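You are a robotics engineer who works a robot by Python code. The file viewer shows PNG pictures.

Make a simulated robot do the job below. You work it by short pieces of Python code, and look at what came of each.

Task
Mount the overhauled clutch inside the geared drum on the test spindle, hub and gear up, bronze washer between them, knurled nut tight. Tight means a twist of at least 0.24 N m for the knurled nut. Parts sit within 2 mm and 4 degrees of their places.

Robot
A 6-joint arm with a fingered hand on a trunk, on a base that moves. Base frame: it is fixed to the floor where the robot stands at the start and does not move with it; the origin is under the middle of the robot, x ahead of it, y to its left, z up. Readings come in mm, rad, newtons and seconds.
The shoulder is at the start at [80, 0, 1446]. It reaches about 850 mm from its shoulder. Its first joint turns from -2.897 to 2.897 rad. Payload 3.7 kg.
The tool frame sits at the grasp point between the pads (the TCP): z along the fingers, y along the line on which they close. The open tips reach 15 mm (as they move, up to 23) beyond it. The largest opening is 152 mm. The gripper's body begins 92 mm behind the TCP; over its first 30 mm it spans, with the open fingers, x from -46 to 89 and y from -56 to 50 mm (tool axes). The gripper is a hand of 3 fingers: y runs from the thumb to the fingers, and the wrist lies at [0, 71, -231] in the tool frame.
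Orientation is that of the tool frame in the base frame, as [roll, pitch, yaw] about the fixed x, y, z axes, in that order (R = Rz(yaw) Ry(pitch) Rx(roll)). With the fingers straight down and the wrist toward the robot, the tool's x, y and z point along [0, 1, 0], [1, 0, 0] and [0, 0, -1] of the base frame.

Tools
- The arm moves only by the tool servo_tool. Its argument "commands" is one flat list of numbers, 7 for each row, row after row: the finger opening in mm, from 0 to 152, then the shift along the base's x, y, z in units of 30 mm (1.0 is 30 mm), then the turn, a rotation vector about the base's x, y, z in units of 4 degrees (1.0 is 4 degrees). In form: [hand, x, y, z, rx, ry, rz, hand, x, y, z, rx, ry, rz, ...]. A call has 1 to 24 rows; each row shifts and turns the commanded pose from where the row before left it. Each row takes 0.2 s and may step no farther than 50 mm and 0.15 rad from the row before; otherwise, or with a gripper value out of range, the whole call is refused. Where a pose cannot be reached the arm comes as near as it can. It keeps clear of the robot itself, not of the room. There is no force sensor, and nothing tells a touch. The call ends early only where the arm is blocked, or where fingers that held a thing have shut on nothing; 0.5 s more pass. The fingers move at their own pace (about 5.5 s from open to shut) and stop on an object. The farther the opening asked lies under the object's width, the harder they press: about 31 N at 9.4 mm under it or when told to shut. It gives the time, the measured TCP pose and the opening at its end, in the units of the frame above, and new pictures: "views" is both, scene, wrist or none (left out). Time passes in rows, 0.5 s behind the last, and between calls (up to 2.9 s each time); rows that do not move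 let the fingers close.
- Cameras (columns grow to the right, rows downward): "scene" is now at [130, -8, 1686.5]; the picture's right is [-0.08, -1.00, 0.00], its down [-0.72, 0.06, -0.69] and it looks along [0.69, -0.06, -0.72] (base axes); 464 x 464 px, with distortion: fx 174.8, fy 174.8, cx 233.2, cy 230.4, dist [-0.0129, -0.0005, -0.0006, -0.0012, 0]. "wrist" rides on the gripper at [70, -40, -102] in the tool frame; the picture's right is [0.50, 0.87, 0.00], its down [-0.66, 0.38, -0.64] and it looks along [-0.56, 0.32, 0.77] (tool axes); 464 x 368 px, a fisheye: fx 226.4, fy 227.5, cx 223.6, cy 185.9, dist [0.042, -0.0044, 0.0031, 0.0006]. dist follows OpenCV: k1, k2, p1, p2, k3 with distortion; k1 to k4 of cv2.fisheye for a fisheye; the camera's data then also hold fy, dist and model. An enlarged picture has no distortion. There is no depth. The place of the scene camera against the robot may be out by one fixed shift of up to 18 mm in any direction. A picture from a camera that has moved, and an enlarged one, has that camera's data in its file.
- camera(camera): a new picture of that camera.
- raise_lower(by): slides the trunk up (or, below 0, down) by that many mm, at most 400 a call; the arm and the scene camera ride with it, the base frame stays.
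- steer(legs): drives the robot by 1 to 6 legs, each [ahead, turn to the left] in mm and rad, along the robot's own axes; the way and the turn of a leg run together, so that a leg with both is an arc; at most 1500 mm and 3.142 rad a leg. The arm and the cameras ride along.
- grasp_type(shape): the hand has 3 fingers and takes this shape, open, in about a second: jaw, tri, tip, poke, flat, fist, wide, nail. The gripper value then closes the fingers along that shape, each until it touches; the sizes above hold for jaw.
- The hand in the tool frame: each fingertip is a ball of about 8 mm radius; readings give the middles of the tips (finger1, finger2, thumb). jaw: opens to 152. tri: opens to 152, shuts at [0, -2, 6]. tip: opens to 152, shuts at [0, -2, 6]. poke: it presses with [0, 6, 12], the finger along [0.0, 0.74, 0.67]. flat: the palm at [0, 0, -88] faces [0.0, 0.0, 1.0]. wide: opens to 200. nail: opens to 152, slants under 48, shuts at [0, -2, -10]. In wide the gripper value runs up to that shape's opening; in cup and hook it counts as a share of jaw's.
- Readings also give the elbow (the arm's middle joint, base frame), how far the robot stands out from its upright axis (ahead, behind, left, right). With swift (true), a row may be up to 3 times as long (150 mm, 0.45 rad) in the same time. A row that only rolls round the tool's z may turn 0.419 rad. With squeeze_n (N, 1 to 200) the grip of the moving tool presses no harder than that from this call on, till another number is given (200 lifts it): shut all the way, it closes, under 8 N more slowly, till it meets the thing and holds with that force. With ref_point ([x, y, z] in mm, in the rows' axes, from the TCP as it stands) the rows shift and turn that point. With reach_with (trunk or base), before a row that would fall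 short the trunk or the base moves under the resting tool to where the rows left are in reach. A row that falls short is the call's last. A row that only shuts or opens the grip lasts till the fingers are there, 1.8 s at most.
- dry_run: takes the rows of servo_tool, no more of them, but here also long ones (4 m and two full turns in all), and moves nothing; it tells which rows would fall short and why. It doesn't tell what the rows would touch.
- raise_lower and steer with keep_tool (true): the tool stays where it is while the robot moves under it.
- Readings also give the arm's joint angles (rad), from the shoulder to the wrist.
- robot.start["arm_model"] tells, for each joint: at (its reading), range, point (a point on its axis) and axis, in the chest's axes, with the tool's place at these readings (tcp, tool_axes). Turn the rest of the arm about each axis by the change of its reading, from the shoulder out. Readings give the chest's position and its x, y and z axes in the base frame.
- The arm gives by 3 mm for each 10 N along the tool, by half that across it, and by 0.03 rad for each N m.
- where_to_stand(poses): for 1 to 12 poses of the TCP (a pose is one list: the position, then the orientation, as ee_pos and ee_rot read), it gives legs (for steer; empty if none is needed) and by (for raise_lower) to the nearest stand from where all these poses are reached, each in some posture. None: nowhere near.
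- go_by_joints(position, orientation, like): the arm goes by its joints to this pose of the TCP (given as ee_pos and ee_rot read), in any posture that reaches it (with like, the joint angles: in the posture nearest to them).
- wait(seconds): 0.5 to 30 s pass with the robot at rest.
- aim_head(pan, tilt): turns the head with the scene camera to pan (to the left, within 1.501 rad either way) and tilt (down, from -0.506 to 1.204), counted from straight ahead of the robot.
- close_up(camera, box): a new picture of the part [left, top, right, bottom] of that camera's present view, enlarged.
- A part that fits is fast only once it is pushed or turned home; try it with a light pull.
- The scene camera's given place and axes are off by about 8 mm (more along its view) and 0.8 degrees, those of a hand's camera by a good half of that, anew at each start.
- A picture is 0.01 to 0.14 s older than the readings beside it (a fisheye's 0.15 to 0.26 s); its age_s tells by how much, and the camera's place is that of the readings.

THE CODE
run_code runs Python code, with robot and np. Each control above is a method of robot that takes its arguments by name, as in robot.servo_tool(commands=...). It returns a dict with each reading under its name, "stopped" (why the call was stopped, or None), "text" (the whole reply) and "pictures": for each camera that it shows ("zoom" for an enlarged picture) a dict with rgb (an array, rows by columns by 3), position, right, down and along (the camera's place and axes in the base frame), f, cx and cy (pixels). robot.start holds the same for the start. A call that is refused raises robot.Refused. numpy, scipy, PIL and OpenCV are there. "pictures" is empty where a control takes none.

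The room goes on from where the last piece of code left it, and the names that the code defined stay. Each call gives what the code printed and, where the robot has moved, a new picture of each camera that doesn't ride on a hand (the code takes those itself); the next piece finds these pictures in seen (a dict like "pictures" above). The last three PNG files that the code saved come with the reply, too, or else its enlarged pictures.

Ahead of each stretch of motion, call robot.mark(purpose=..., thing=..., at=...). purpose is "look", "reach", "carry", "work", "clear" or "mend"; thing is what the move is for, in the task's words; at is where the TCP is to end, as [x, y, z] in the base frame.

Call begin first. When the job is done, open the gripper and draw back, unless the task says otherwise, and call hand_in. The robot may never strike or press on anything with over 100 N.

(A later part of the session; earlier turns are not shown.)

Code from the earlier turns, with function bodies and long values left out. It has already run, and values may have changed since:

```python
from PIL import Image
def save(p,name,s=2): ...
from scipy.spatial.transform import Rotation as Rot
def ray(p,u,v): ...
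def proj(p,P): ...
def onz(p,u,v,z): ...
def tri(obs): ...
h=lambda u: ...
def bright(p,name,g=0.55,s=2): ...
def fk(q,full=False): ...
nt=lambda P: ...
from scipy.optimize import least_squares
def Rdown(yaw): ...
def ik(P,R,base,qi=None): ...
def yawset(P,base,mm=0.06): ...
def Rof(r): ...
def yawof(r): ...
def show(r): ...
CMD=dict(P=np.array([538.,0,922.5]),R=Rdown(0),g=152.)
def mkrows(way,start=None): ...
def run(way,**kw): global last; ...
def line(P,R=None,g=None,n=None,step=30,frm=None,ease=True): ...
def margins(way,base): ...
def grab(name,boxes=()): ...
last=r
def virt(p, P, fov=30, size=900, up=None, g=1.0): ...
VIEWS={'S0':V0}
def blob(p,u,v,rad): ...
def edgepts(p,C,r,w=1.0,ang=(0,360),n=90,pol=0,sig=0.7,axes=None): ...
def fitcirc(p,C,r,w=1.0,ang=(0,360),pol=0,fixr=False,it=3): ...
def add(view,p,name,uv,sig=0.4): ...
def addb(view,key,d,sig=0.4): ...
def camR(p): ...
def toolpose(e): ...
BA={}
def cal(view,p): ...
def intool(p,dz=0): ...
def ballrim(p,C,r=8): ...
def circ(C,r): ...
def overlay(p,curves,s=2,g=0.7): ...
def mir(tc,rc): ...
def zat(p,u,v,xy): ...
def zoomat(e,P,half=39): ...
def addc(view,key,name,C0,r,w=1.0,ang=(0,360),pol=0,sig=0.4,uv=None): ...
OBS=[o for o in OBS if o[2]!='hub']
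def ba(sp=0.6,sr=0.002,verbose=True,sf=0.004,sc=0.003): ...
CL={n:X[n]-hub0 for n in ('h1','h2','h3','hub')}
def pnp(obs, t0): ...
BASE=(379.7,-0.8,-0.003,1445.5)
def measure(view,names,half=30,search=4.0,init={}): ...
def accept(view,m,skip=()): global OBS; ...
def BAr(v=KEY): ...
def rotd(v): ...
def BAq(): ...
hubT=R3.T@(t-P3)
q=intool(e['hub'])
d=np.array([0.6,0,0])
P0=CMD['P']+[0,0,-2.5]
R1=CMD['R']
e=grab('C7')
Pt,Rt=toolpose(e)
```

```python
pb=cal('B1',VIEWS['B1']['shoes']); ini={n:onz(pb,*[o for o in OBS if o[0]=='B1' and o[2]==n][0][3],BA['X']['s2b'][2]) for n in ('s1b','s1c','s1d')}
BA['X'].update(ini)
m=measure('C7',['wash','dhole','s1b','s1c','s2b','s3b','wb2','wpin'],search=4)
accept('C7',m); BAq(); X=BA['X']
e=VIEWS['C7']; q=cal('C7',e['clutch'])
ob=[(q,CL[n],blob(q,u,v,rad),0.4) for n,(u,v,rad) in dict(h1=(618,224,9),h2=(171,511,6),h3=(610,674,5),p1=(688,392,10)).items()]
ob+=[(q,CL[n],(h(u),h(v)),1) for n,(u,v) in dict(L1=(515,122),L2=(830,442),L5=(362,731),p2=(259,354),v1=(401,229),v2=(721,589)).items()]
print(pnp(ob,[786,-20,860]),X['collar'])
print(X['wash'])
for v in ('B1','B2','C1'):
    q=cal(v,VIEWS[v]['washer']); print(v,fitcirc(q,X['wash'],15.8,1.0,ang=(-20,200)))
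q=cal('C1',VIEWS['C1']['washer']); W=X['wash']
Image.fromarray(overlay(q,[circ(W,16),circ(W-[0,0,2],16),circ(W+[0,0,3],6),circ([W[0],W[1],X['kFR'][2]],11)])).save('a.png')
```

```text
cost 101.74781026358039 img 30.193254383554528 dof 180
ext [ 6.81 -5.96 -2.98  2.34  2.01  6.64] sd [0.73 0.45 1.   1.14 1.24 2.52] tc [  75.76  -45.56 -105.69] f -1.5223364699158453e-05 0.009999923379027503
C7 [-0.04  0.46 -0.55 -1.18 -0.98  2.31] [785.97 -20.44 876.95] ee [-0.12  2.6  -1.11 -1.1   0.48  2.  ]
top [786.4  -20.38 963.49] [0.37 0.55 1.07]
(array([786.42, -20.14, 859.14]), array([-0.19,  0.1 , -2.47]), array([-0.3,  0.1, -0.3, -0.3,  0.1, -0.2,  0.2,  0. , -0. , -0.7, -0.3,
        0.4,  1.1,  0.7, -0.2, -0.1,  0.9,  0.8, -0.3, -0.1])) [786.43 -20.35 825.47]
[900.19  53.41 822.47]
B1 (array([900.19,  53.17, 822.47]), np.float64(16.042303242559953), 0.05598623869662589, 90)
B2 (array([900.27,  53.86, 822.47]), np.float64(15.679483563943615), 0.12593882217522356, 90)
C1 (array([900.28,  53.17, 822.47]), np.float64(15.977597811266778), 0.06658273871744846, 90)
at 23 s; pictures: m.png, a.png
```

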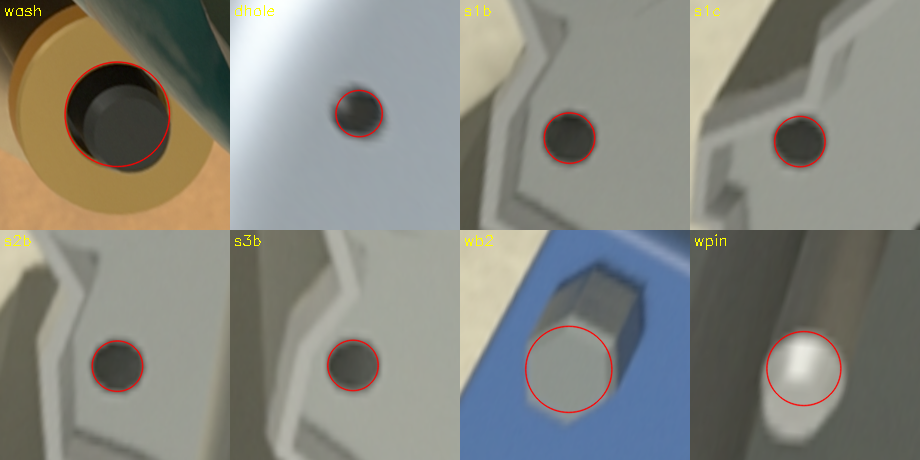

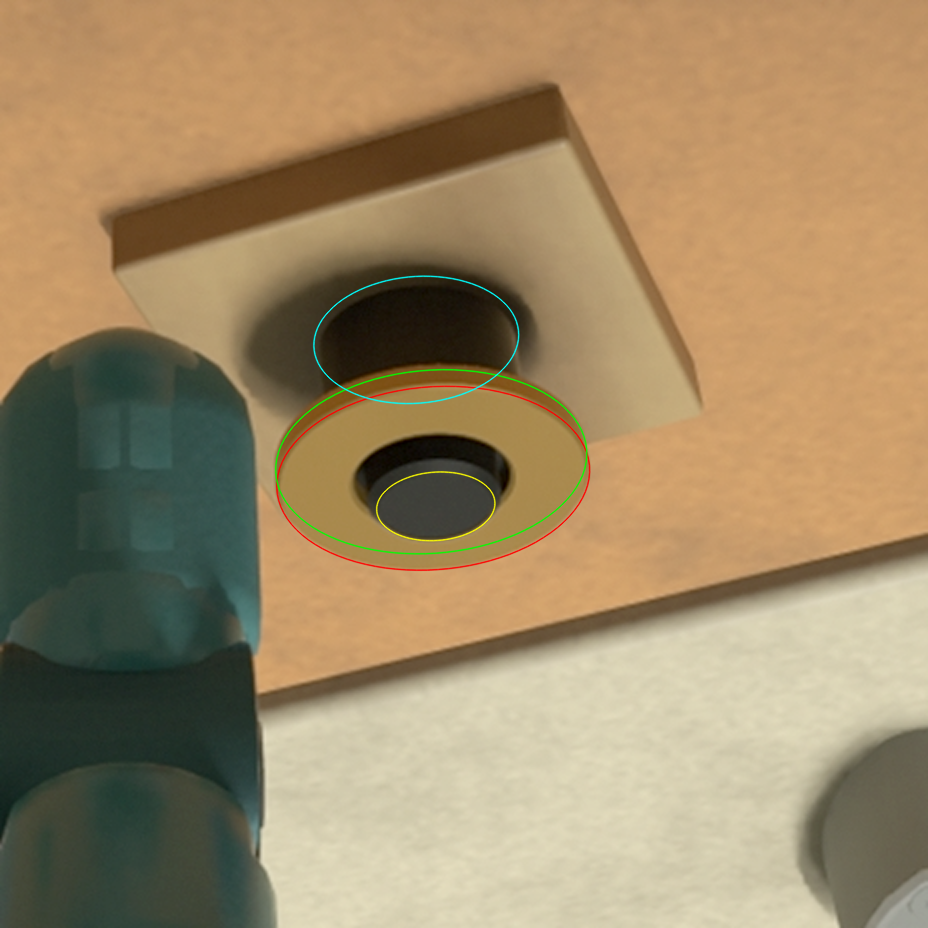

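```python
accept('C7',m,skip=('wpin','wash'))
P7,R7=BA['tools']['C7']; er=np.degrees(Rot.from_matrix(R7@Rdown(155).T).as_rotvec()); print(er,P7-CMD['P'])
R1=rotd(-er)@CMD['R']
P0=CMD['P'].copy(); W=np.array([900.2,53.2,822.5]); Hov=np.array([W[0]-0.2,W[1]+0.6,848])
robot.mark(purpose='clear',thing='overhauled clutch',at=[P0[0],P0[1],990])
way1=[(g,P0+[0,0,z],R1) for g,z in ((108,14),(100,45),(60,80),(50,112))]
way2=[]
for a,z in [(0.12,1000),(0.38,1000),(0.64,988),(0.85,960),(0.96,922),(1,886),(1,860),(1,848)]:
    way2.append((46,np.r_[P0[:2]+a*(Hov-P0)[:2],z],R1))
print(margins(way1+way2,BASE)); print(robot.dry_run(commands=mkrows(way1+way2))['text'])
```

```text
[-0.24 -0.45  0.31] [-0.09 -1.34  0.45]
[0.38 0.34 0.29 0.26 0.27 0.32 0.38 0.45 0.53 0.6  0.65 0.67]
every row is in reach
fingertips at the last pose, as now bent (base frame): [[850.0, 17.0, 841.0], [895.0, 114.0, 841.0], [957.0, 26.0, 841.0]]
at 23 s; pictures: scene
```

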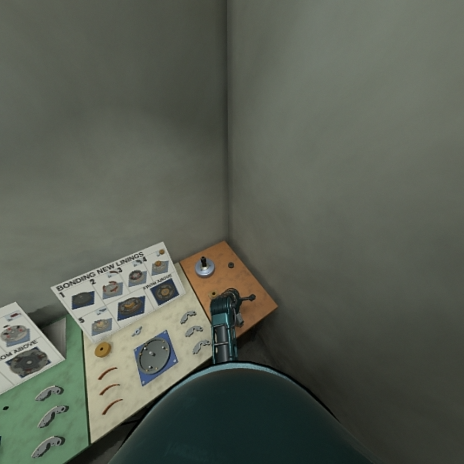

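```python
r=run(way1)
robot.mark(purpose='reach',thing='bronze washer',at=[900.2,53.2,826])
r=run(way2); print(r['fingertips'])
e=grab('W1'); VIEWS['W1']=e
Pt,Rt=toolpose(e); print(Pt); save(e['w'],'a.png')
e['washer']=zoomat(e,W+[0,0,10],70); bright(e['washer'],'b.png',g=0.7)
```

```text
t 24.9 stop None pos [786.5, -21.0, 987.4] yaw 154.84 tilt [-0.22  0.29] gap 49.0 q [-0.038, -0.024, 0.0, 2.175, -0.295, -1.515, -2.745] chest [378.0, -0.6, 1445.4]
t 26.9 stop None pos [903.4, 53.6, 846.9] yaw 154.72 tilt [-0.45  0.21] gap 45.9 q [-0.218, 0.29, 0.0, 1.22, -0.483, -0.988, -2.325] chest [378.1, -0.6, 1445.4]
[[26.8, 15.8, 5.7], [-27.0, 16.2, 6.0], [-0.1, -31.3, 6.0]]
[901.7   52.03 847.01]
at 27 s; pictures: scene, a.png, b.png
```

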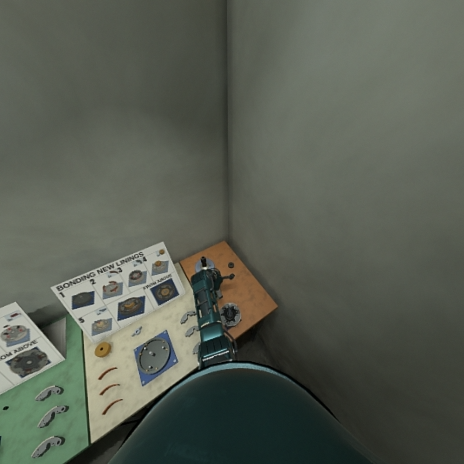

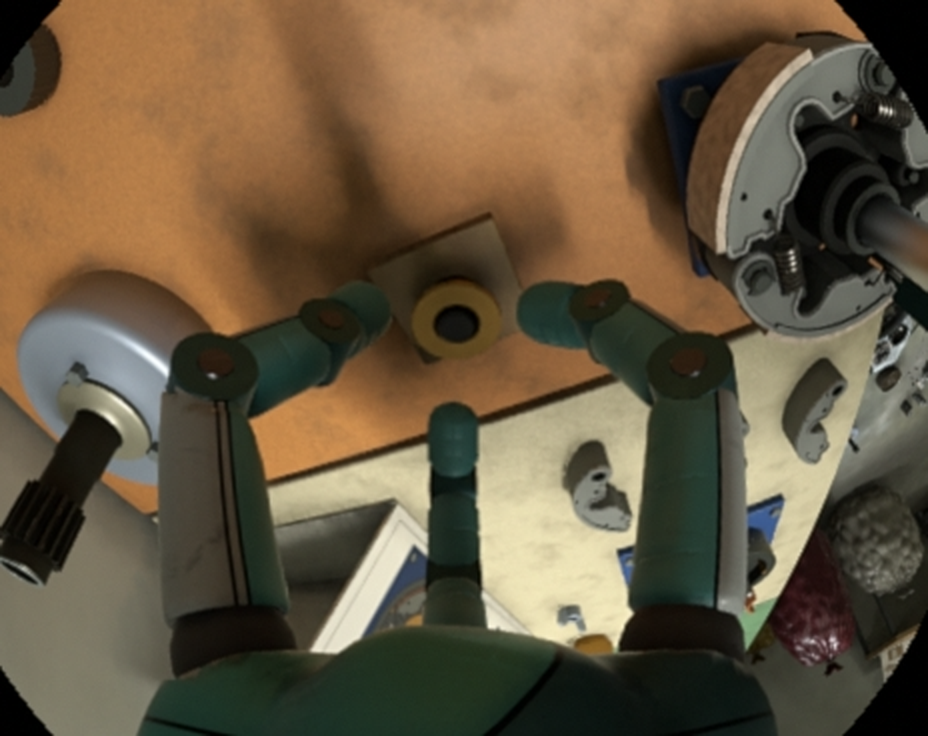

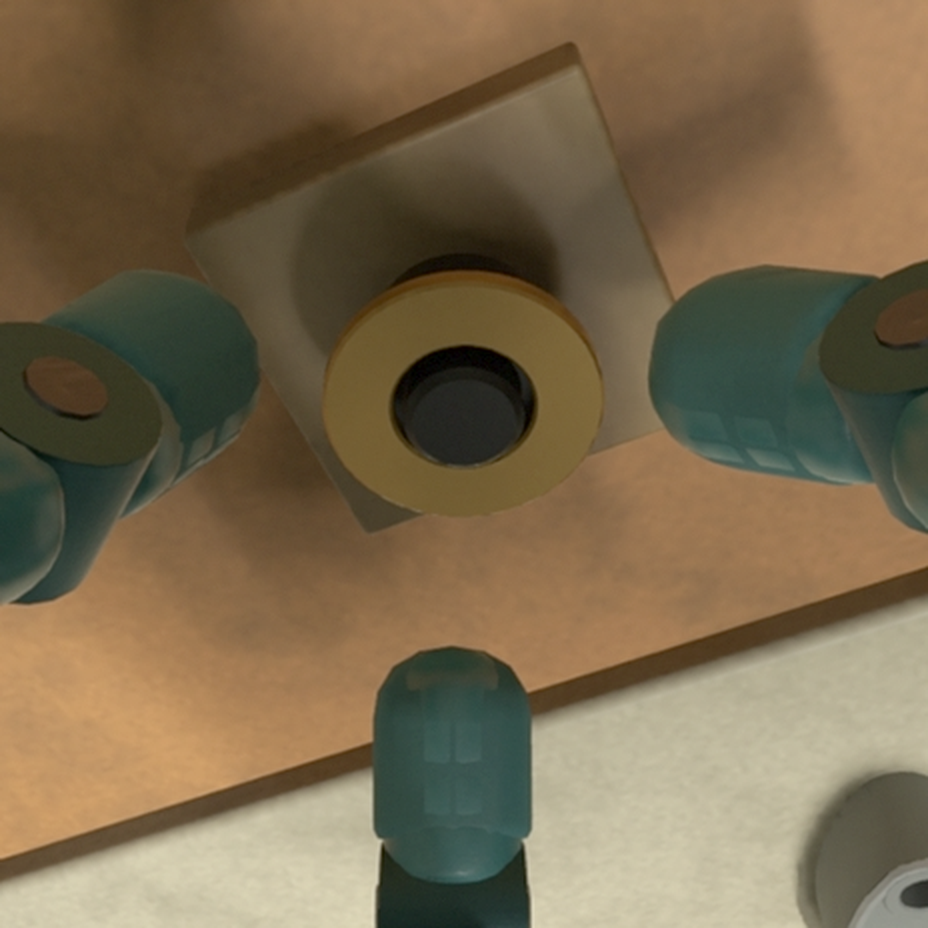

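```python
e=VIEWS['W1']
m=measure('W1',['wash','bBR','s3b','s3c','s1b','s1c','dtop'],search=4)
for n,uv in dict(kFR=(581,64),kBR=(185,241),kBL=(368,533)).items(): add('W1',e['washer'],n,(h(uv[0]),h(uv[1])),1.2)
e['tips']=[robot.close_up(camera='wrist',box=b)['pictures']['zoom'] for b in ([252,125,318,191],[194,192,260,258],[138,125,204,191])]
bright({'rgb':np.hstack([x['rgb'] for x in e['tips']])},'b.png',g=0.55,s=1.3)
e['gear']=robot.close_up(camera='wrist',box=[0,190,100,300])['pictures']['zoom']; bright(e['gear'],'c.png')
```

```text
at 27 s; pictures: m.png, b.png, c.png
```

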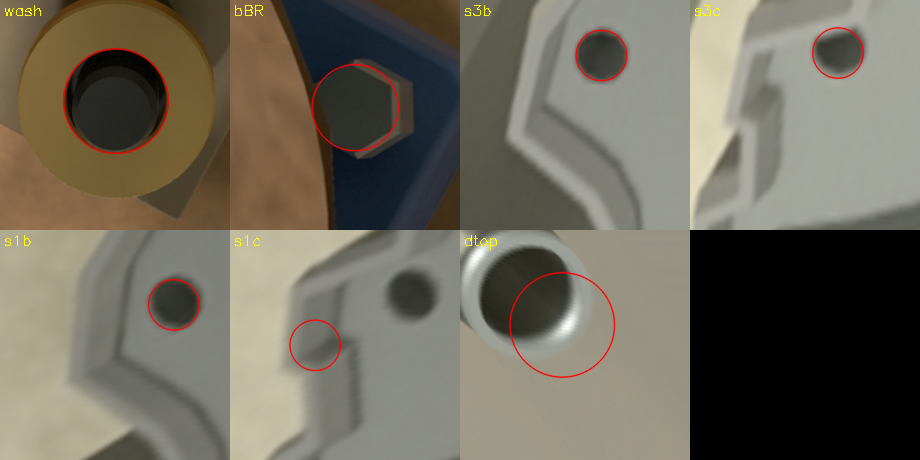

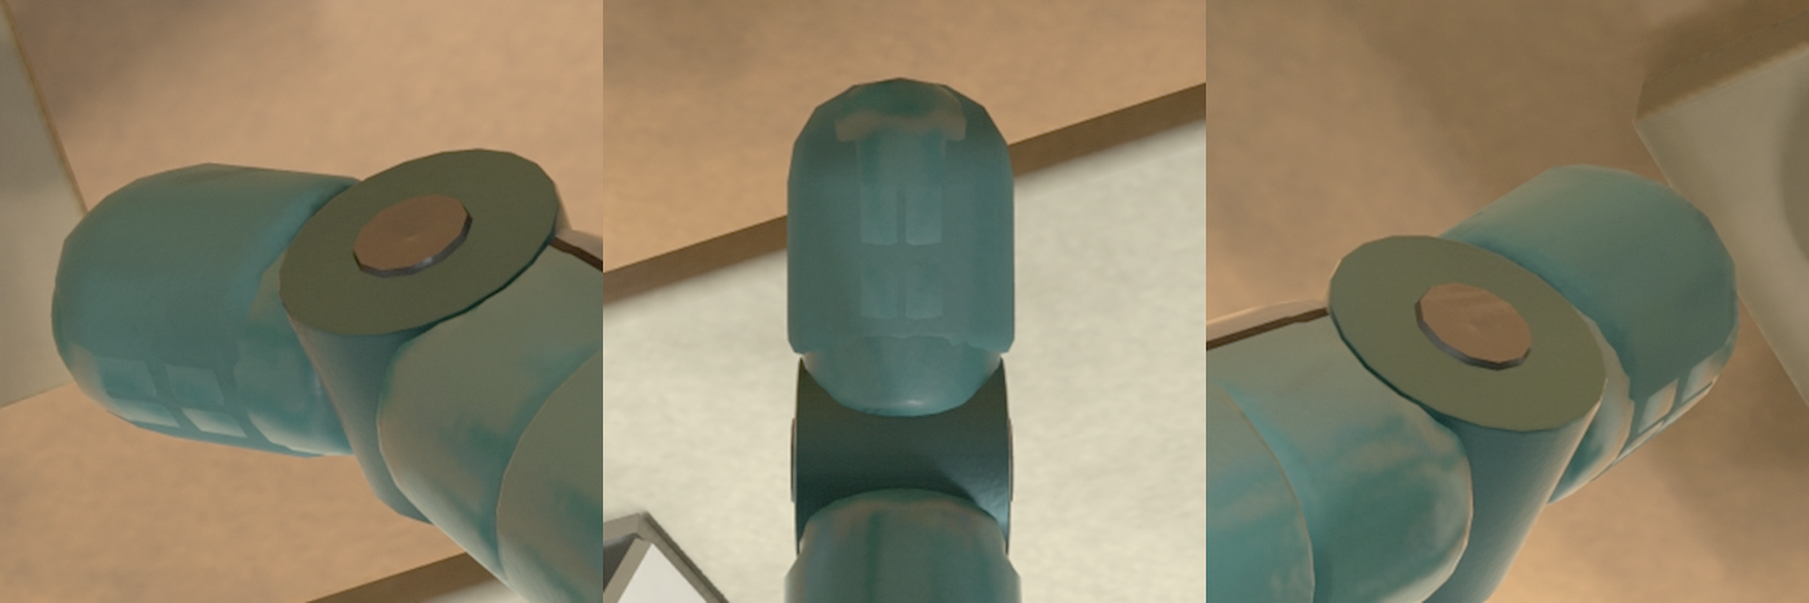

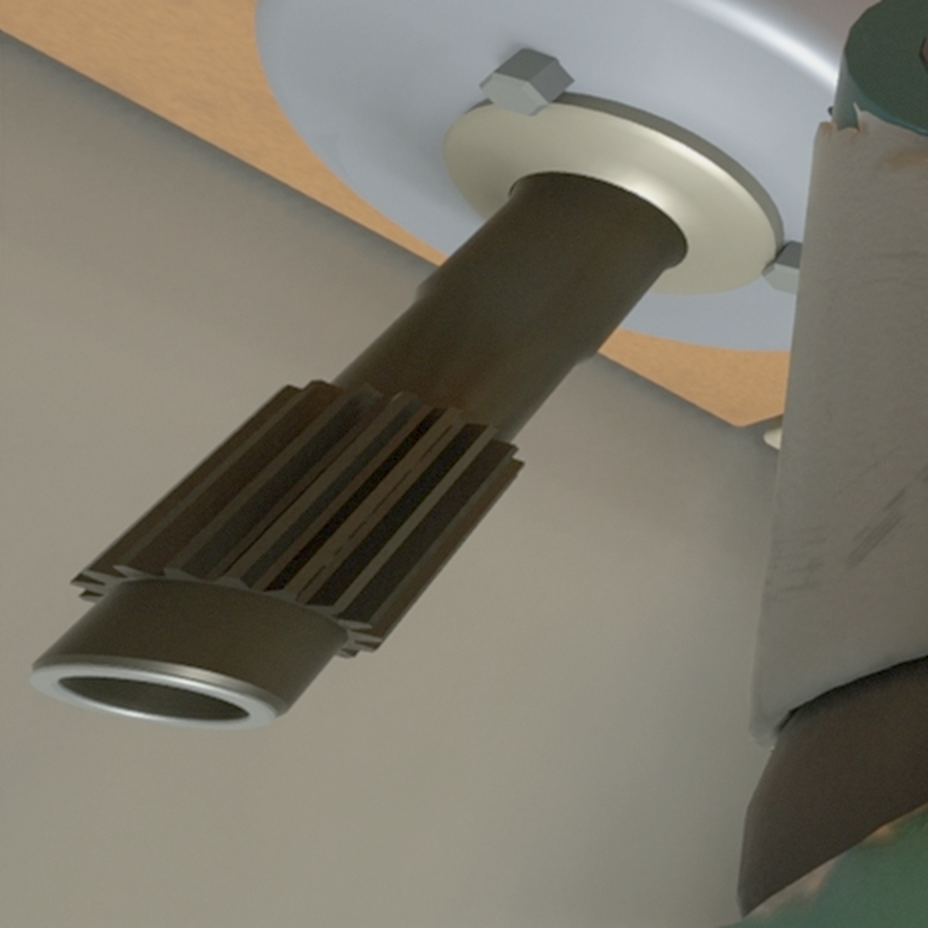

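```python
accept('W1',m,skip=('s1c','dtop','bBR')); add('W1',e['gear'],'dtop',(h(154),h(698)),0.8); BAq()
m=measure('W1',['wash','s3b','s3c','s1b','s1c'],search=3); accept('W1',m); BAq(); X=BA['X']
Pw,Rw=BA['tools']['W1']; print('washer',X['wash'],'in tool',Rw.T@(X['wash']-Pw),'rot err',np.degrees(Rot.from_matrix(Rw@Rdown(155).T).as_rotvec()),Pw-CMD['P'])
FD=[np.array([.866,.5,0]),np.array([-.866,.5,0]),np.array([0,-1.,0])]
pad=dict(A=[(162,402),(902,244),(1679,397)],B=[(226,408),(902,319),(1641,433)])
def tuv(i,u,v): return (u+0.5)/1.3-0.5-464*i,(v+0.5)/1.3-0.5
for n,L in pad.items():
    for i in (0,2):
        o,d=ray(intool(e['tips'][i]),*tuv(i,*L[i])); nn=np.cross(FD[i],[0,0,1]); P=o-d*(o@nn)/(d@nn); print(n,i,'r %.2f z %.2f'%(P@FD[i],P[2]))
    s=least_squares(lambda x:np.concatenate([proj(intool(e['tips'][i]),np.array([x[0],x[1],x[2]])+x[3]*FD[i])[0]-tuv(i,*L[i]) for i in range(3)]),[0,0,0,25]); print(n,s.x,s.fun)
# joint caps
s=least_squares(lambda x:np.concatenate([proj(intool(e['tips'][0]),x[:3]+x[3]*FD[0]+x[4]*np.array([.5,-.866,0]))[0]-tuv(0,412,231),proj(intool(e['tips'][2]),x[:3]+x[3]*FD[2]+x[4]*np.array([1,0,0]))[0]-tuv(2,1476,322),proj(intool(e['tips'][1]),x[:3]+x[3]*FD[1]+x[4]*np.array([.5,.866,0]))[0]-tuv(1,1013,462),proj(intool(e['tips'][1]),x[:3]+x[3]*FD[1]-x[4]*np.array([.5,.866,0]))[0]-tuv(1,791,462)]),[0,0,-10,45,10]); print('distal joint',s.x,s.fun)
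q=cal('W1',e['gear']); D=X['dtop']; print(D)
for n,(a,b) in dict(top=((30,676),(281,716)),geartop=((71,582),(381,641)),gearbot=((286,386),(524,463)),step=((415,293),(597,353))).items():
    A=zat(q,h(a[0]),h(a[1]),D);B=zat(q,h(b[0]),h(b[1]),D);print(n,A[2],B[2],(A+B)/2,np.linalg.norm((A-B)[:2]))
```

```text
cost 114.98148439359392 img 31.928861897640324 dof 198
ext [ 6.98 -5.96 -2.97  2.75  2.94  7.39] sd [0.7  0.42 1.   1.11 1.15 2.35] tc [  75.93  -45.56 -105.68] f 3.970296468285219e-05 0.009999903144026174
W1 [ 0.38  0.92  1.44 -0.06  0.28  1.12] [902.08  52.95 848.45] ee [ 1.7   1.57 -0.11 -0.96 -0.47  0.17]
top [786.42 -20.46 963.03] [0.37 0.54 1.06]
cost 115.33984151211924 img 32.10394067985705 dof 200
ext [ 6.99 -5.97 -2.97  2.67  2.87  7.41] sd [0.7  0.42 1.   1.1  1.15 2.35] tc [  75.94  -45.57 -105.68] f 3.444825259729556e-05 0.009999902737118158
W1 [ 0.38  0.93  1.45 -0.05  0.59  1.1 ] [902.08  52.97 848.46] ee [ 1.7   1.57 -0.11 -0.96 -0.47  0.17]
top [786.42 -20.46 963.04] [0.36 0.54 1.06]
washer [900.51  53.28 821.7 ] in tool [ 0.4   1.3  26.78] rot err [ 0.26  0.51 -0.23] [ 2.08 -0.83  0.46]
A 0 r 29.00 z -1.21
A 2 r 25.90 z 2.04
A [-532.73  330.63  743.97  224.75] [ -0.53   0.66  12.52  -9.55 -10.35   7.65]
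B 0 r 32.94 z -4.72
B 2 r 27.92 z -3.51
B [-147.81   94.71  193.94   91.88] [ -2.01  12.88  18.77 -12.06 -13.92  -2.42]
distal joint [ 60.5  -35.89 -86.     9.1    1.83] [-12.75  34.03 -14.36 -32.61  19.21  -0.92  17.35  -0.19]
[1059.13  103.61  914.59]
top 914.7809721963165 914.0655875954373 [1058.39  103.57  914.42] 21.447783666948126
geartop 906.1044612815742 904.8559614535459 [1058.27  103.04  905.48] 28.658799499986067
gearbot 880.4528202945924 880.1677874098949 [1058.29  103.05  880.31] 28.36133935765249
step 863.2523960236069 861.6149895201423 [1058.28  103.46  862.43] 24.048797241281257
at 27 s; pictures: m.png
```

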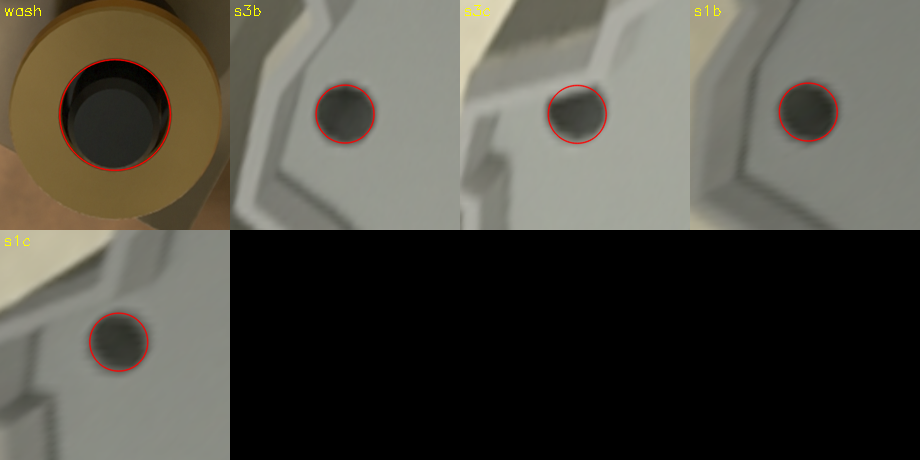

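```python
tips=np.array([31.2*d+[0,0,6] for d in FD])
ims=[]
for p,C in zip(e['tips'],tips):
    q=intool(p); ims.append(overlay(q,[ballrim(q,C),ballrim(q,C+[0,0,2])],s=1.3))
Image.fromarray(np.hstack(ims)).save('a.png')
```

```text
at 27 s; pictures: a.png
```

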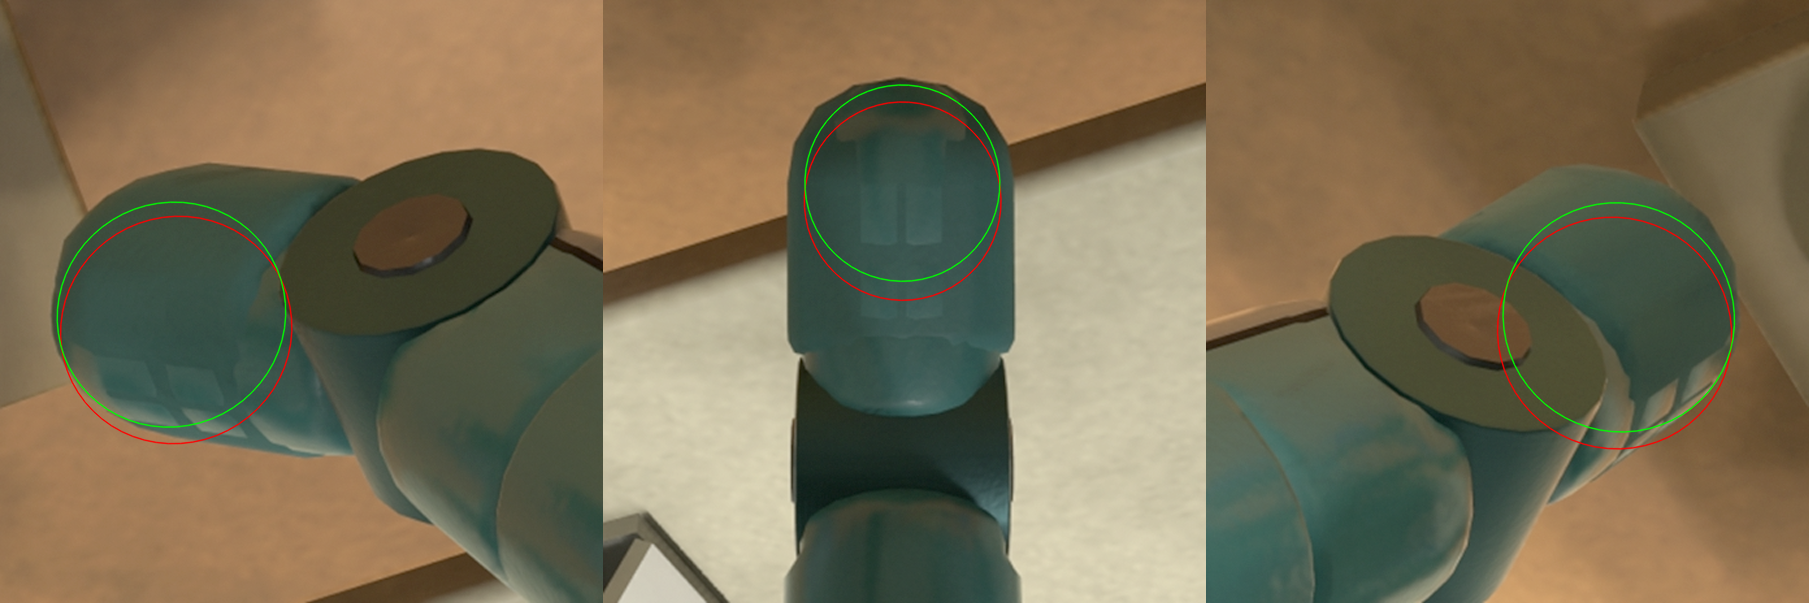

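```python
P0=CMD['P'].copy(); R1=rotd([-0.15,-0.35,0])@CMD['R']; d=np.array([-1.6,0.2,0])
G=P0+d+[0,0,-20.4]
r=run([(44,P0+d+[0,0,-10],R1),(42,P0+d+[0,0,-18],R1),(42,G,R1),(42,G,R1),(20,G,R1),(20,G,R1),(20,G,R1)],squeeze_n=9); print(r['fingertips'])
e=grab('W2'); VIEWS['W2']=e
Pt,Rt=toolpose(e); print(Pt)
e['washer']=zoomat(e,Pt+[0,0,-6],60); bright(e['washer'],'b.png',g=0.7)
q=intool(e['washer']); print(fitcirc(q,[0,0,6.2],8.3,1.5,pol=1))
```

```text
t 29.4 stop None pos [900.4, 52.1, 825.9] yaw 154.66 tilt [0.1  0.27] gap 23.5 q [-0.222, 0.291, 0.0, 1.136, -0.518, -0.909, -2.267] chest [378.5, -0.6, 1445.4]
[[13.9, 8.1, 4.2], [-14.4, 8.0, 5.1], [0.0, -18.7, 6.5]]
[899.39  52.87 826.95]
(array([ 0.49, -0.06,  6.2 ]), np.float64(8.231914439449024), 0.35267640525623456, 81)
at 29 s; pictures: scene, b.png
```

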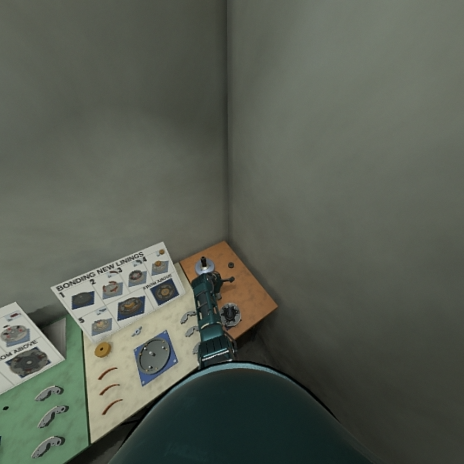

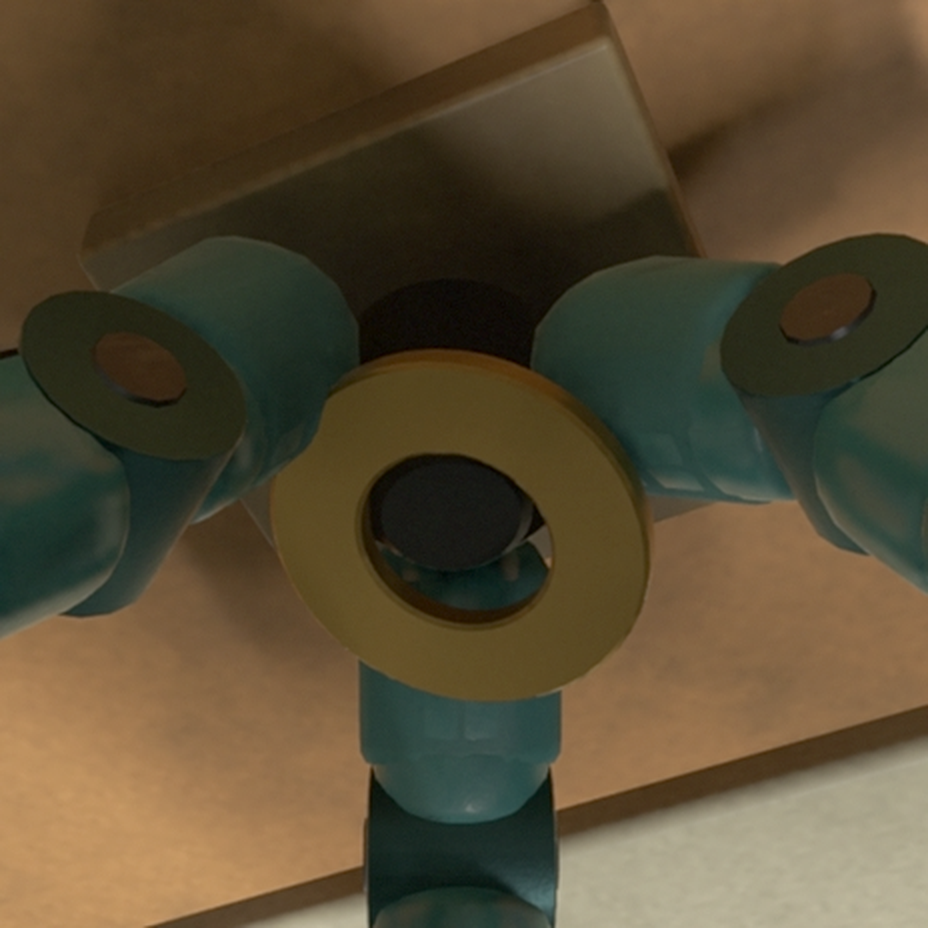

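```python
e=VIEWS['W2']
e['washer2']=zoomat(e,Pt+[0,0,-2],40); bright(e['washer2'],'b.png',g=0.5)
def fit3d(q,sets,x0):
    # sets: (list of uv, radius, depth below top face); pose of a ring in q's frame
    def res(x):
        n=np.array([x[3],x[4],1.]);n/=np.linalg.norm(n); out=[]
        for uvs,rr,dz in sets:
            C=x[:3]+dz*n
            for u,v in uvs:
                o,d=ray(q,u,v); P=o+d*((C-o)@n)/(d@n); out.append(np.linalg.norm(P-C)-rr)
        return np.array(out)
    s=least_squares(res,np.r_[x0,0,0],loss='soft_l1',f_scale=0.1); return s.x[:3],s.x[3:],s.fun
H=lambda L:[(h(u),h(v)) for u,v in L]
q=intool(e['washer'])
c,sl,rs=fit3d(q,[(H([(271,505),(300,597),(360,660),(430,694),(490,701),(560,689),(615,645),(643,580),(640,510),(600,432),(540,385),(480,366),(420,362),(360,376)]),16,0),(H([(355,520),(375,585),(420,619),(480,630),(530,607),(555,555),(530,491),(480,459),(430,453),(380,472)]),8.3,0)],[0,0,0])
print(c,sl,np.degrees(np.arctan(np.hypot(*sl))),rs)
for i in range(3): print(i,'rim z',c[2]-16*(FD[i][:2]@sl)/np.sqrt(1+sl@sl))
P2,R2=toolpose(e)
qq=cal('W2',e['washer']); pk=onz(qq,h(609),h(34),X['kFR'][2])-X['kFR']; pk2=onz(qq,h(80),h(256),X['kBR'][2])-X['kBR']; print(pk,pk2)
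print(fit3d(q,[(H([(381,515),(400,552),(450,570),(505,550),(521,512),(500,472)]),6,0)],[0,0,2])[:2])
print('peg top in tool',onz(q,h(451),h(513),2.2),onz(q,h(451),h(513),3.2))
z=robot.close_up(camera='scene', box=[185,270,235,320]); bright(z['pictures']['zoom'],'c.png',g=0.7)
```

```text
[-1.33 -0.04 -1.66] [-0.02  0.33] 18.38710332786445 [-0.01 -0.2  -0.17 -0.05 -0.13  0.1  -0.16 -0.27 -0.09  0.34  0.38  0.09
 -0.01 -0.03  0.29  0.5   0.4   0.37  0.12  0.13  0.03 -0.16 -0.18  0.08]
0 rim z -3.9065636787609597
1 rim z -4.447029887747686
2 rim z 3.3791699709028844
[-0.36  0.3   0.  ] [0.31 0.98 0.  ]
(array([-2.96,  0.61,  4.21]), array([-3.23,  1.82]))
peg top in tool [-1.67 -0.15  2.2 ] [-2.39  0.27  3.2 ]
at 29 s; pictures: b.png, c.png
```

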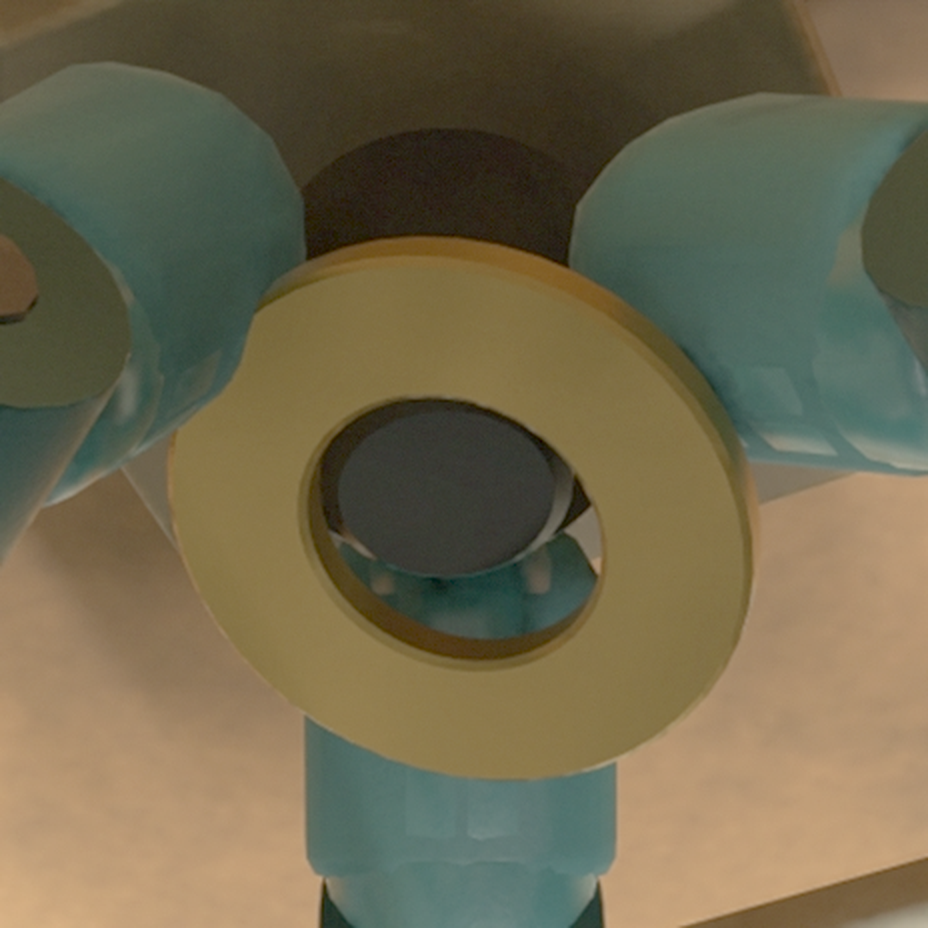

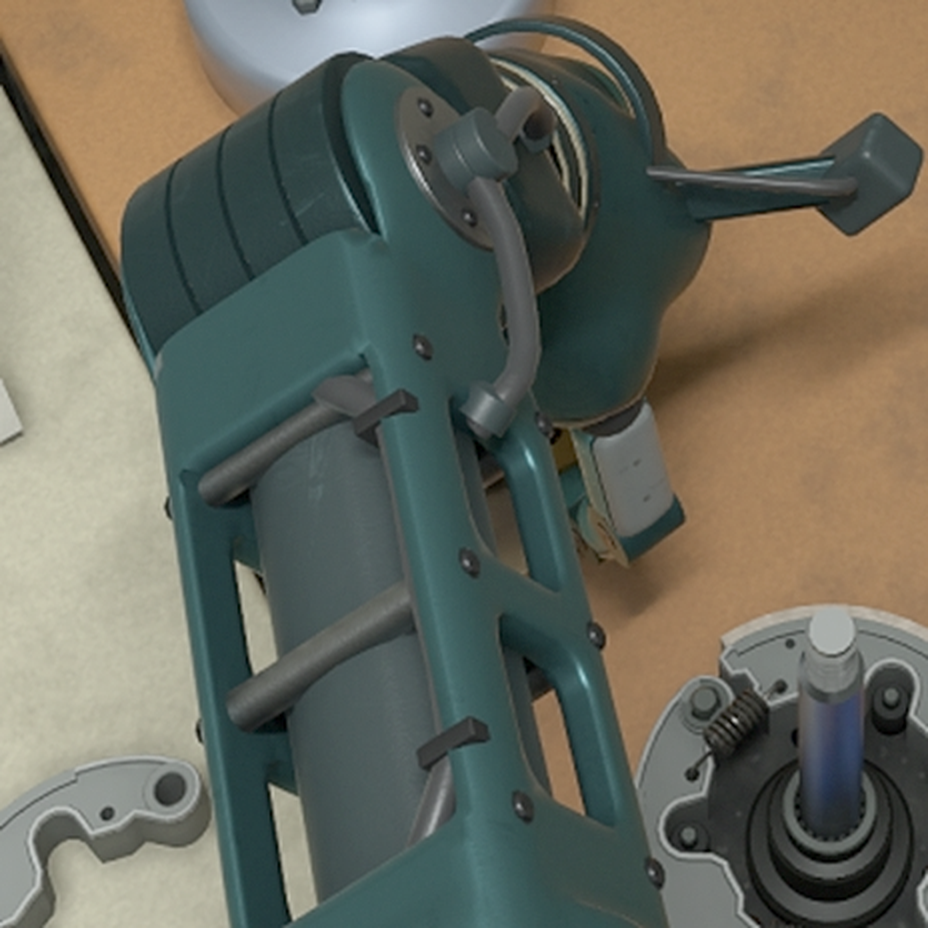

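```python
d=robot.dry_run(commands=[20,0,0,0,0,0,0]); print(d['text']); print({k:v for k,v in d.items() if k not in('pictures','text')})
z=zoomat(e,Pt+[0,0,-6],60); q=intool(z)
ft=np.array(last['fingertips'])
Image.fromarray(overlay(q,[ballrim(q,C+[0,0,2]) for C in ft]+[circ([-1.3,-0.3,7.5],10),circ([-1.3,-0.3,22],10)],g=0.55)).save('a.png')
print(last['text'])
```

```text
every row is in reach
fingertips at the last pose, as now bent (base frame): [[886.0, 44.0, 822.0], [898.0, 70.0, 821.0], [916.0, 45.0, 820.0]]
{'stopped': None, 'every row is in reach': '', 'fingertips at the last pose, as now bent (base frame)': [[886.0, 44.0, 822.0], [898.0, 70.0, 821.0], [916.0, 45.0, 820.0]]}
clock: 29.4
ee_pos: [900.4, 52.1, 825.9]
ee_rot: [-3.142, 0.005, -2.013]
finger_gap: 23.5
shape: jaw
fingertips: [[13.9, 8.1, 4.2], [-14.4, 8.0, 5.1], [0.0, -18.7, 6.5]]
joint angles: [-0.222, 0.291, 0.0, 1.136, -0.518, -0.909, -2.267]
elbow: [587.1, 30.7, 1125.6]
joints allow a turn about the tool's z of: [1.222, -0.349]
trunk travel left (down, up): [-806.0, 34.0]
robot x, y, heading: [375.5, -1.6, -0.007]
stands out: [584.0, 268.0, 304.0, 304.0]
chest position: [378.5, -0.6, 1445.4]
chest axes: [[1.0, -0.0035, -0.0004], [0.0035, 1.0, 0.0], [0.0004, 0.0, 1.0]]
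head pan, tilt: [-0.08, 0.805]
at 29 s; pictures: scene, a.png
```

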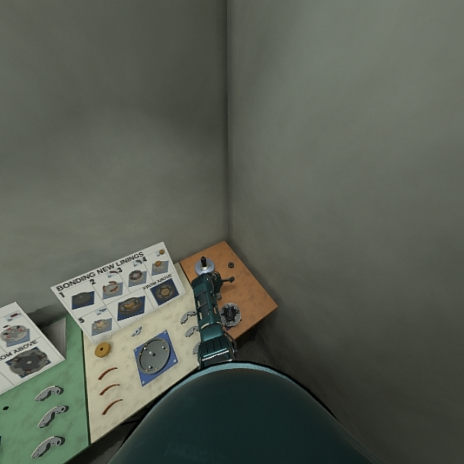

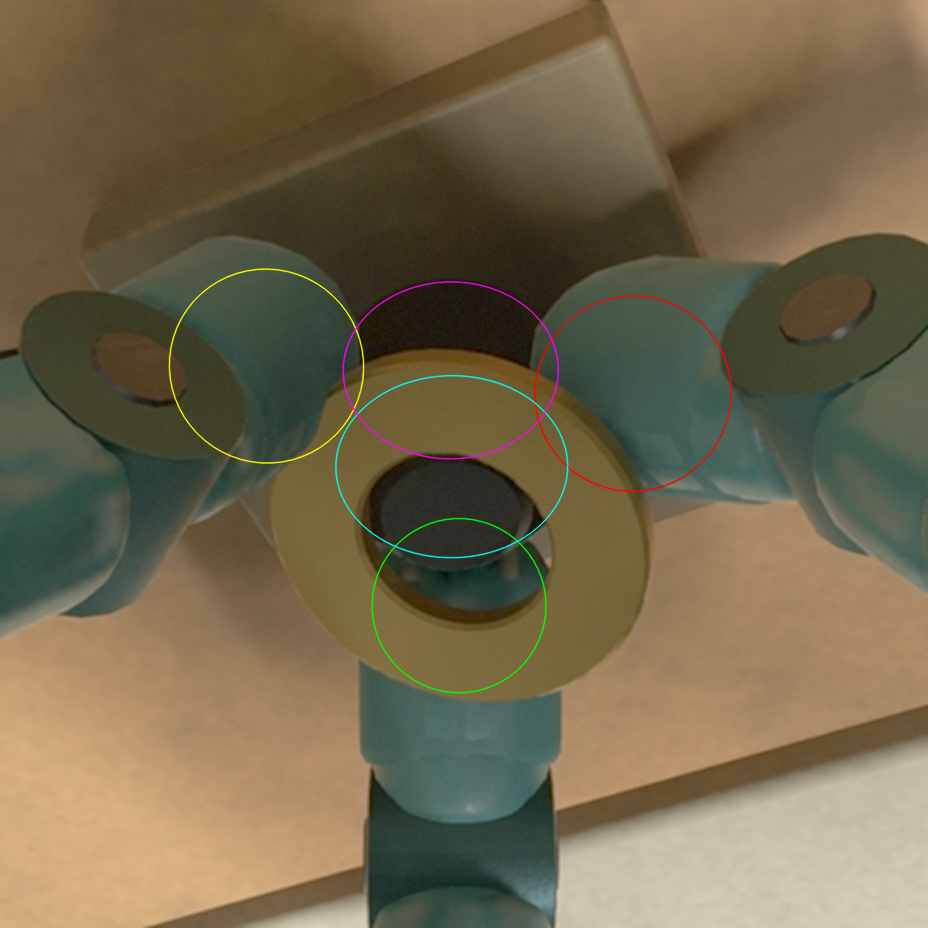

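```python
for n,uv in dict(kFR=(609,34),kBR=(80,256)).items(): add('W2',e['washer'],n,(h(uv[0]),h(uv[1])),1.5)
m=measure('W2',['s3b','s3c','s1b','s1c','s3d','s1d'],search=5); accept('W2',m); BAq(); X=BA['X']
Pw,Rw=BA['tools']['W2']; print('washer',X['wash'],'in tool',Rw.T@(X['wash']-Pw),'rot err',np.degrees(Rot.from_matrix(Rw@Rdown(155).T).as_rotvec()),Pw-CMD['P'])
```

```text
Traceback (most recent call last):
  File "code44", line 3, in <module>
    m=measure('W2',['s3b','s3c','s1b','s1c','s3d','s1d'],search=5); accept('W2',m); BAq(); X=BA['X']
  File "code28", line 8, in measure
    P=BA['X'][n] if n in BA['X'] else init[n]
                                      ~~~~^^^
KeyError: 's1d'
at 29 s; pictures: 139_zoom.png, 140_zoom.png, 141_zoom.png
```

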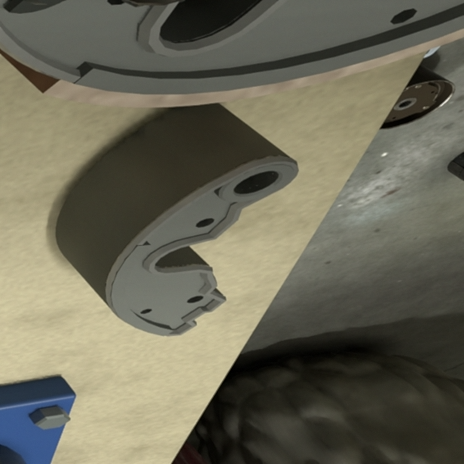

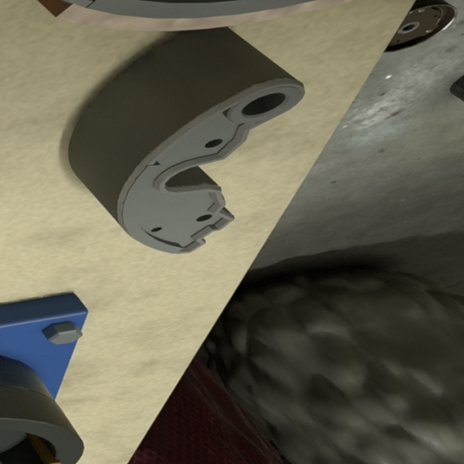

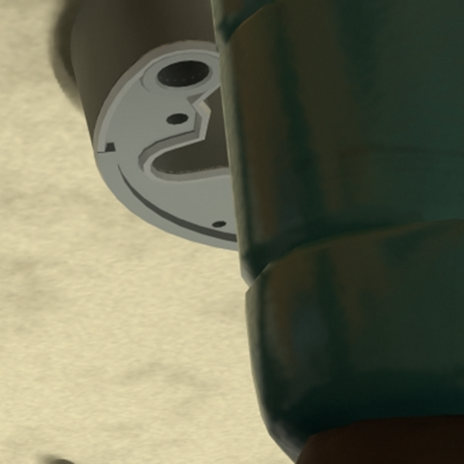

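```python
OBS=[o for o in OBS if o[0]!='W2']
G=CMD['P'].copy(); R1=CMD['R']; G2=G+[0.7,0.6,2.0]
robot.mark(purpose='mend',thing='bronze washer',at=[900.3,53.2,828.5])
r=run([(27,G,R1),(31,G,R1),(36,G,R1),(40,G2,R1)],squeeze_n=3); print(r['fingertips'])
e=grab('W3'); VIEWS['W3']=e
Pt,Rt=toolpose(e); print(Pt)
e['washer']=zoomat(e,Pt+[0,0,-6],60); q=intool(e['washer'])
def ringpose(q,c0,ro=16.0,ri=8.3,ang=(40,260)):
    c=np.array(c0,float)
    for i in range(4):
        c,rr,rs,n=fitcirc(q,c,ro,1.2 if i==0 else 0.5,ang=ang); o=np.array(q['position']); c=o+(c-o)*ro/rr
    return c,rs,n
c,rr,_,_=fitcirc(q,[0,0,7],8.3,2.0,pol=1); print(c,rr); c,rs,n=ringpose(q,c); print(c,rs,n)
Image.fromarray(overlay(q,[ballrim(q,np.array(C)+[0,0,2]) for C in r['fingertips']]+[circ(c,16),circ(c,8.3)],g=0.6)).save('a.png')
```

```text
t 31.3 stop None pos [900.0, 52.1, 827.6] yaw 154.66 tilt [0.1  0.27] gap 38.5 q [-0.22, 0.291, 0.0, 1.143, -0.517, -0.916, -2.272] chest [378.0, -0.6, 1445.4]
[[24.0, 13.6, 6.0], [-24.2, 14.0, 6.1], [-0.3, -27.7, 5.7]]
[900.42  52.28 829.13]
[-1.01 -0.58  7.  ] 8.55866977918644
[ 0.11 -1.3   5.93] 0.040210342252642306 89
at 31 s; pictures: scene, a.png
```

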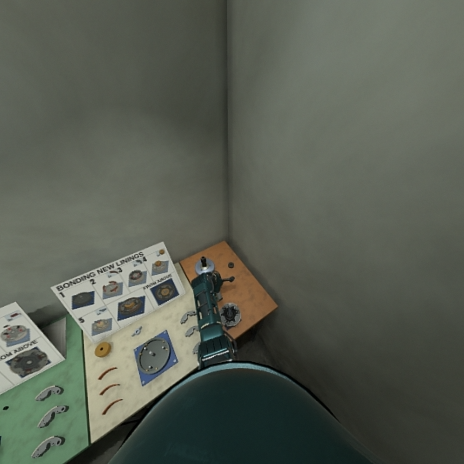

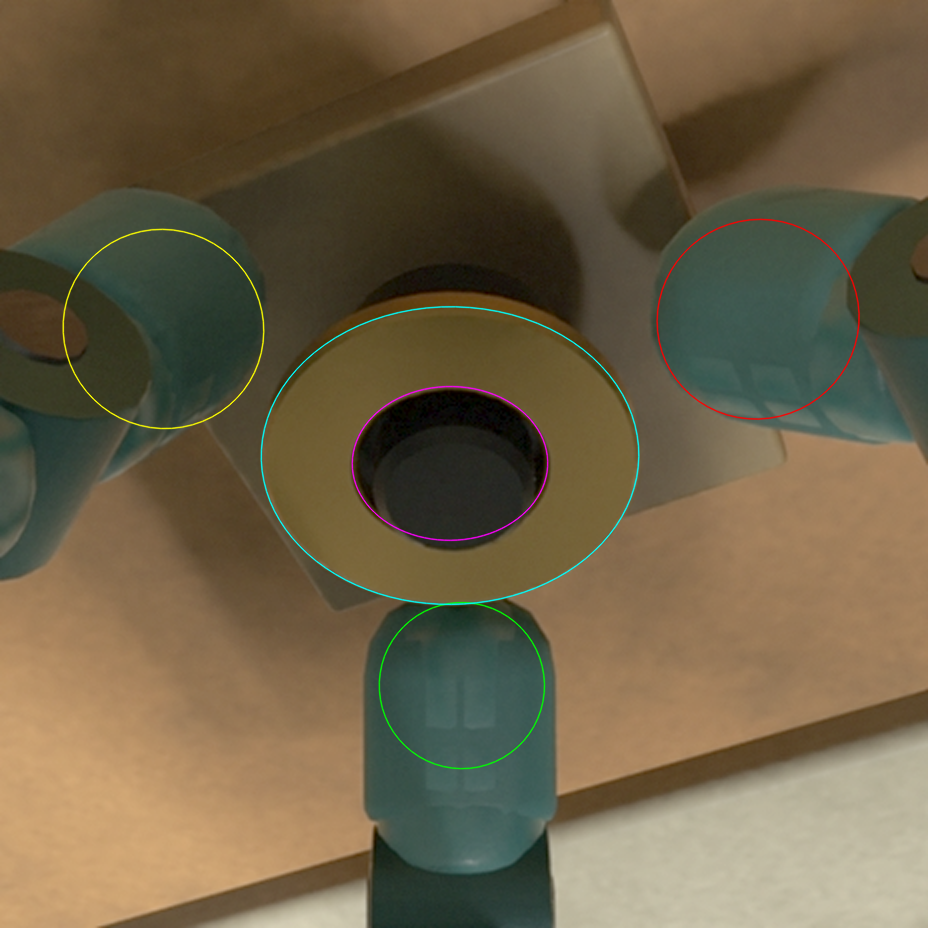

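```python
del VIEWS['W2']
for n,uv in dict(kFR=(612,22),kFL=(787,461),kBL=(334,611)).items(): add('W3',e['washer'],n,(h(uv[0]),h(uv[1])),1.5)
m=measure('W3',['s3b','s1b','s1c','s3d','wb2','dhole'],search=7); accept('W3',m); BAq(); X=BA['X']
Pw,Rw=BA['tools']['W3']; print('washer',X['wash'],'in tool',Rw.T@(X['wash']-Pw),'rot err',np.degrees(Rot.from_matrix(Rw@Rdown(155).T).as_rotvec()),Pw-CMD['P'])
print(fitcirc(cal('W3',e['washer']),X['wash'],16,1.5,ang=(-20,200)),fitcirc(cal('W1',VIEWS['W1']['washer']),X['wash'],16,1.0,ang=(-20,200)))
```

```text
cost 125.70898303136626 img 35.984345856381246 dof 224
ext [ 7.02 -5.8  -2.97  2.88  2.64  8.07] sd [0.69 0.41 1.   1.07 1.07 2.25] tc [  75.97  -45.4  -105.68] f 7.01924092248565e-06 0.009999888357383704
W3 [-0.5   0.5  -1.44 -0.15 -1.4  -0.94] [899.91  52.78 827.69] ee [-0.42 -0.18 -1.53  1.47  0.75 -1.96]
top [786.4  -20.51 963.2 ] [0.36 0.53 1.05]
washer [900.47  53.1  821.99] in tool [-0.5  -0.36  5.7 ] rot err [ 0.18 -0.22 -0.28] [ 0.81 -1.82 -1.91]
(array([901.04,  52.13, 821.99]), np.float64(15.925719584854804), 0.0392928004069768, 90) (array([900.71,  52.92, 821.99]), np.float64(15.781894992806562), 0.08971637913617858, 90)
at 31 s; pictures: m.png
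```

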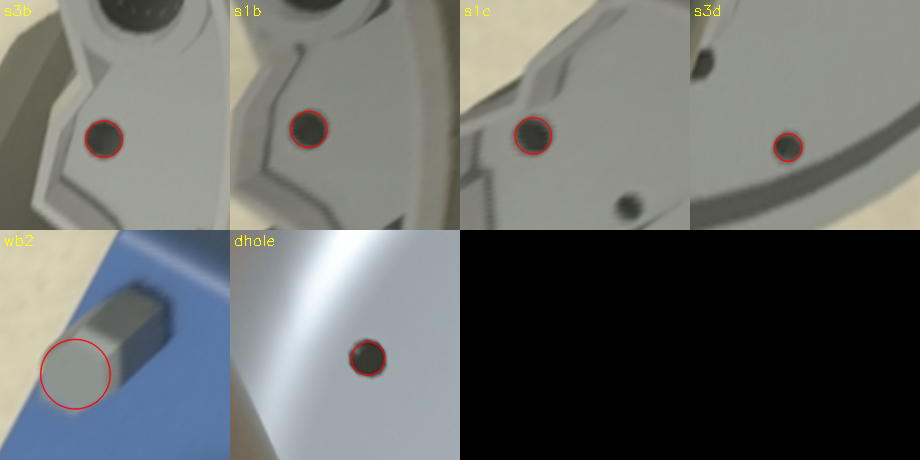

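```python
G=CMD['P']+[0.6,0.1,1.7]; R1=CMD['R']
r=run([(40,G,R1),(28,G,R1),(28,G,R1),(28,G,R1)],squeeze_n=3); print(r['fingertips'])
e=grab('W4'); VIEWS['W4']=e
Pt,Rt=toolpose(e); print(Pt)
def washpic(name='a.png',c0=[0,0,7.4]):
    z=robot.close_up(camera='wrist',box=[168,118,288,238])['pictures']['zoom']; q=intool(z)
    c,rr,_,_=fitcirc(q,c0,8.3,2.0); c,rs,n=ringpose(q,c,ro=15.95); print('washer in tool',c,rs,n)
    Image.fromarray(overlay(q,[circ(c,16),circ(c,8.3)],g=0.6)).save(name); return z,c
e['washer'],c=washpic()
```

```text
t 32.3 stop None pos [900.9, 53.8, 829.2] yaw 154.66 tilt [0.1  0.27] gap 30.7 q [-0.222, 0.291, 0.0, 1.15, -0.515, -0.922, -2.276] chest [378.0, -0.6, 1445.4]
[[19.9, 11.8, 5.4], [-19.3, 11.6, 5.8], [-0.2, -22.6, 6.4]]
[898.13  53.86 830.75]
washer in tool [0.93 0.61 6.65] 0.05734418910664463 86
at 32 s; pictures: scene, a.png
```

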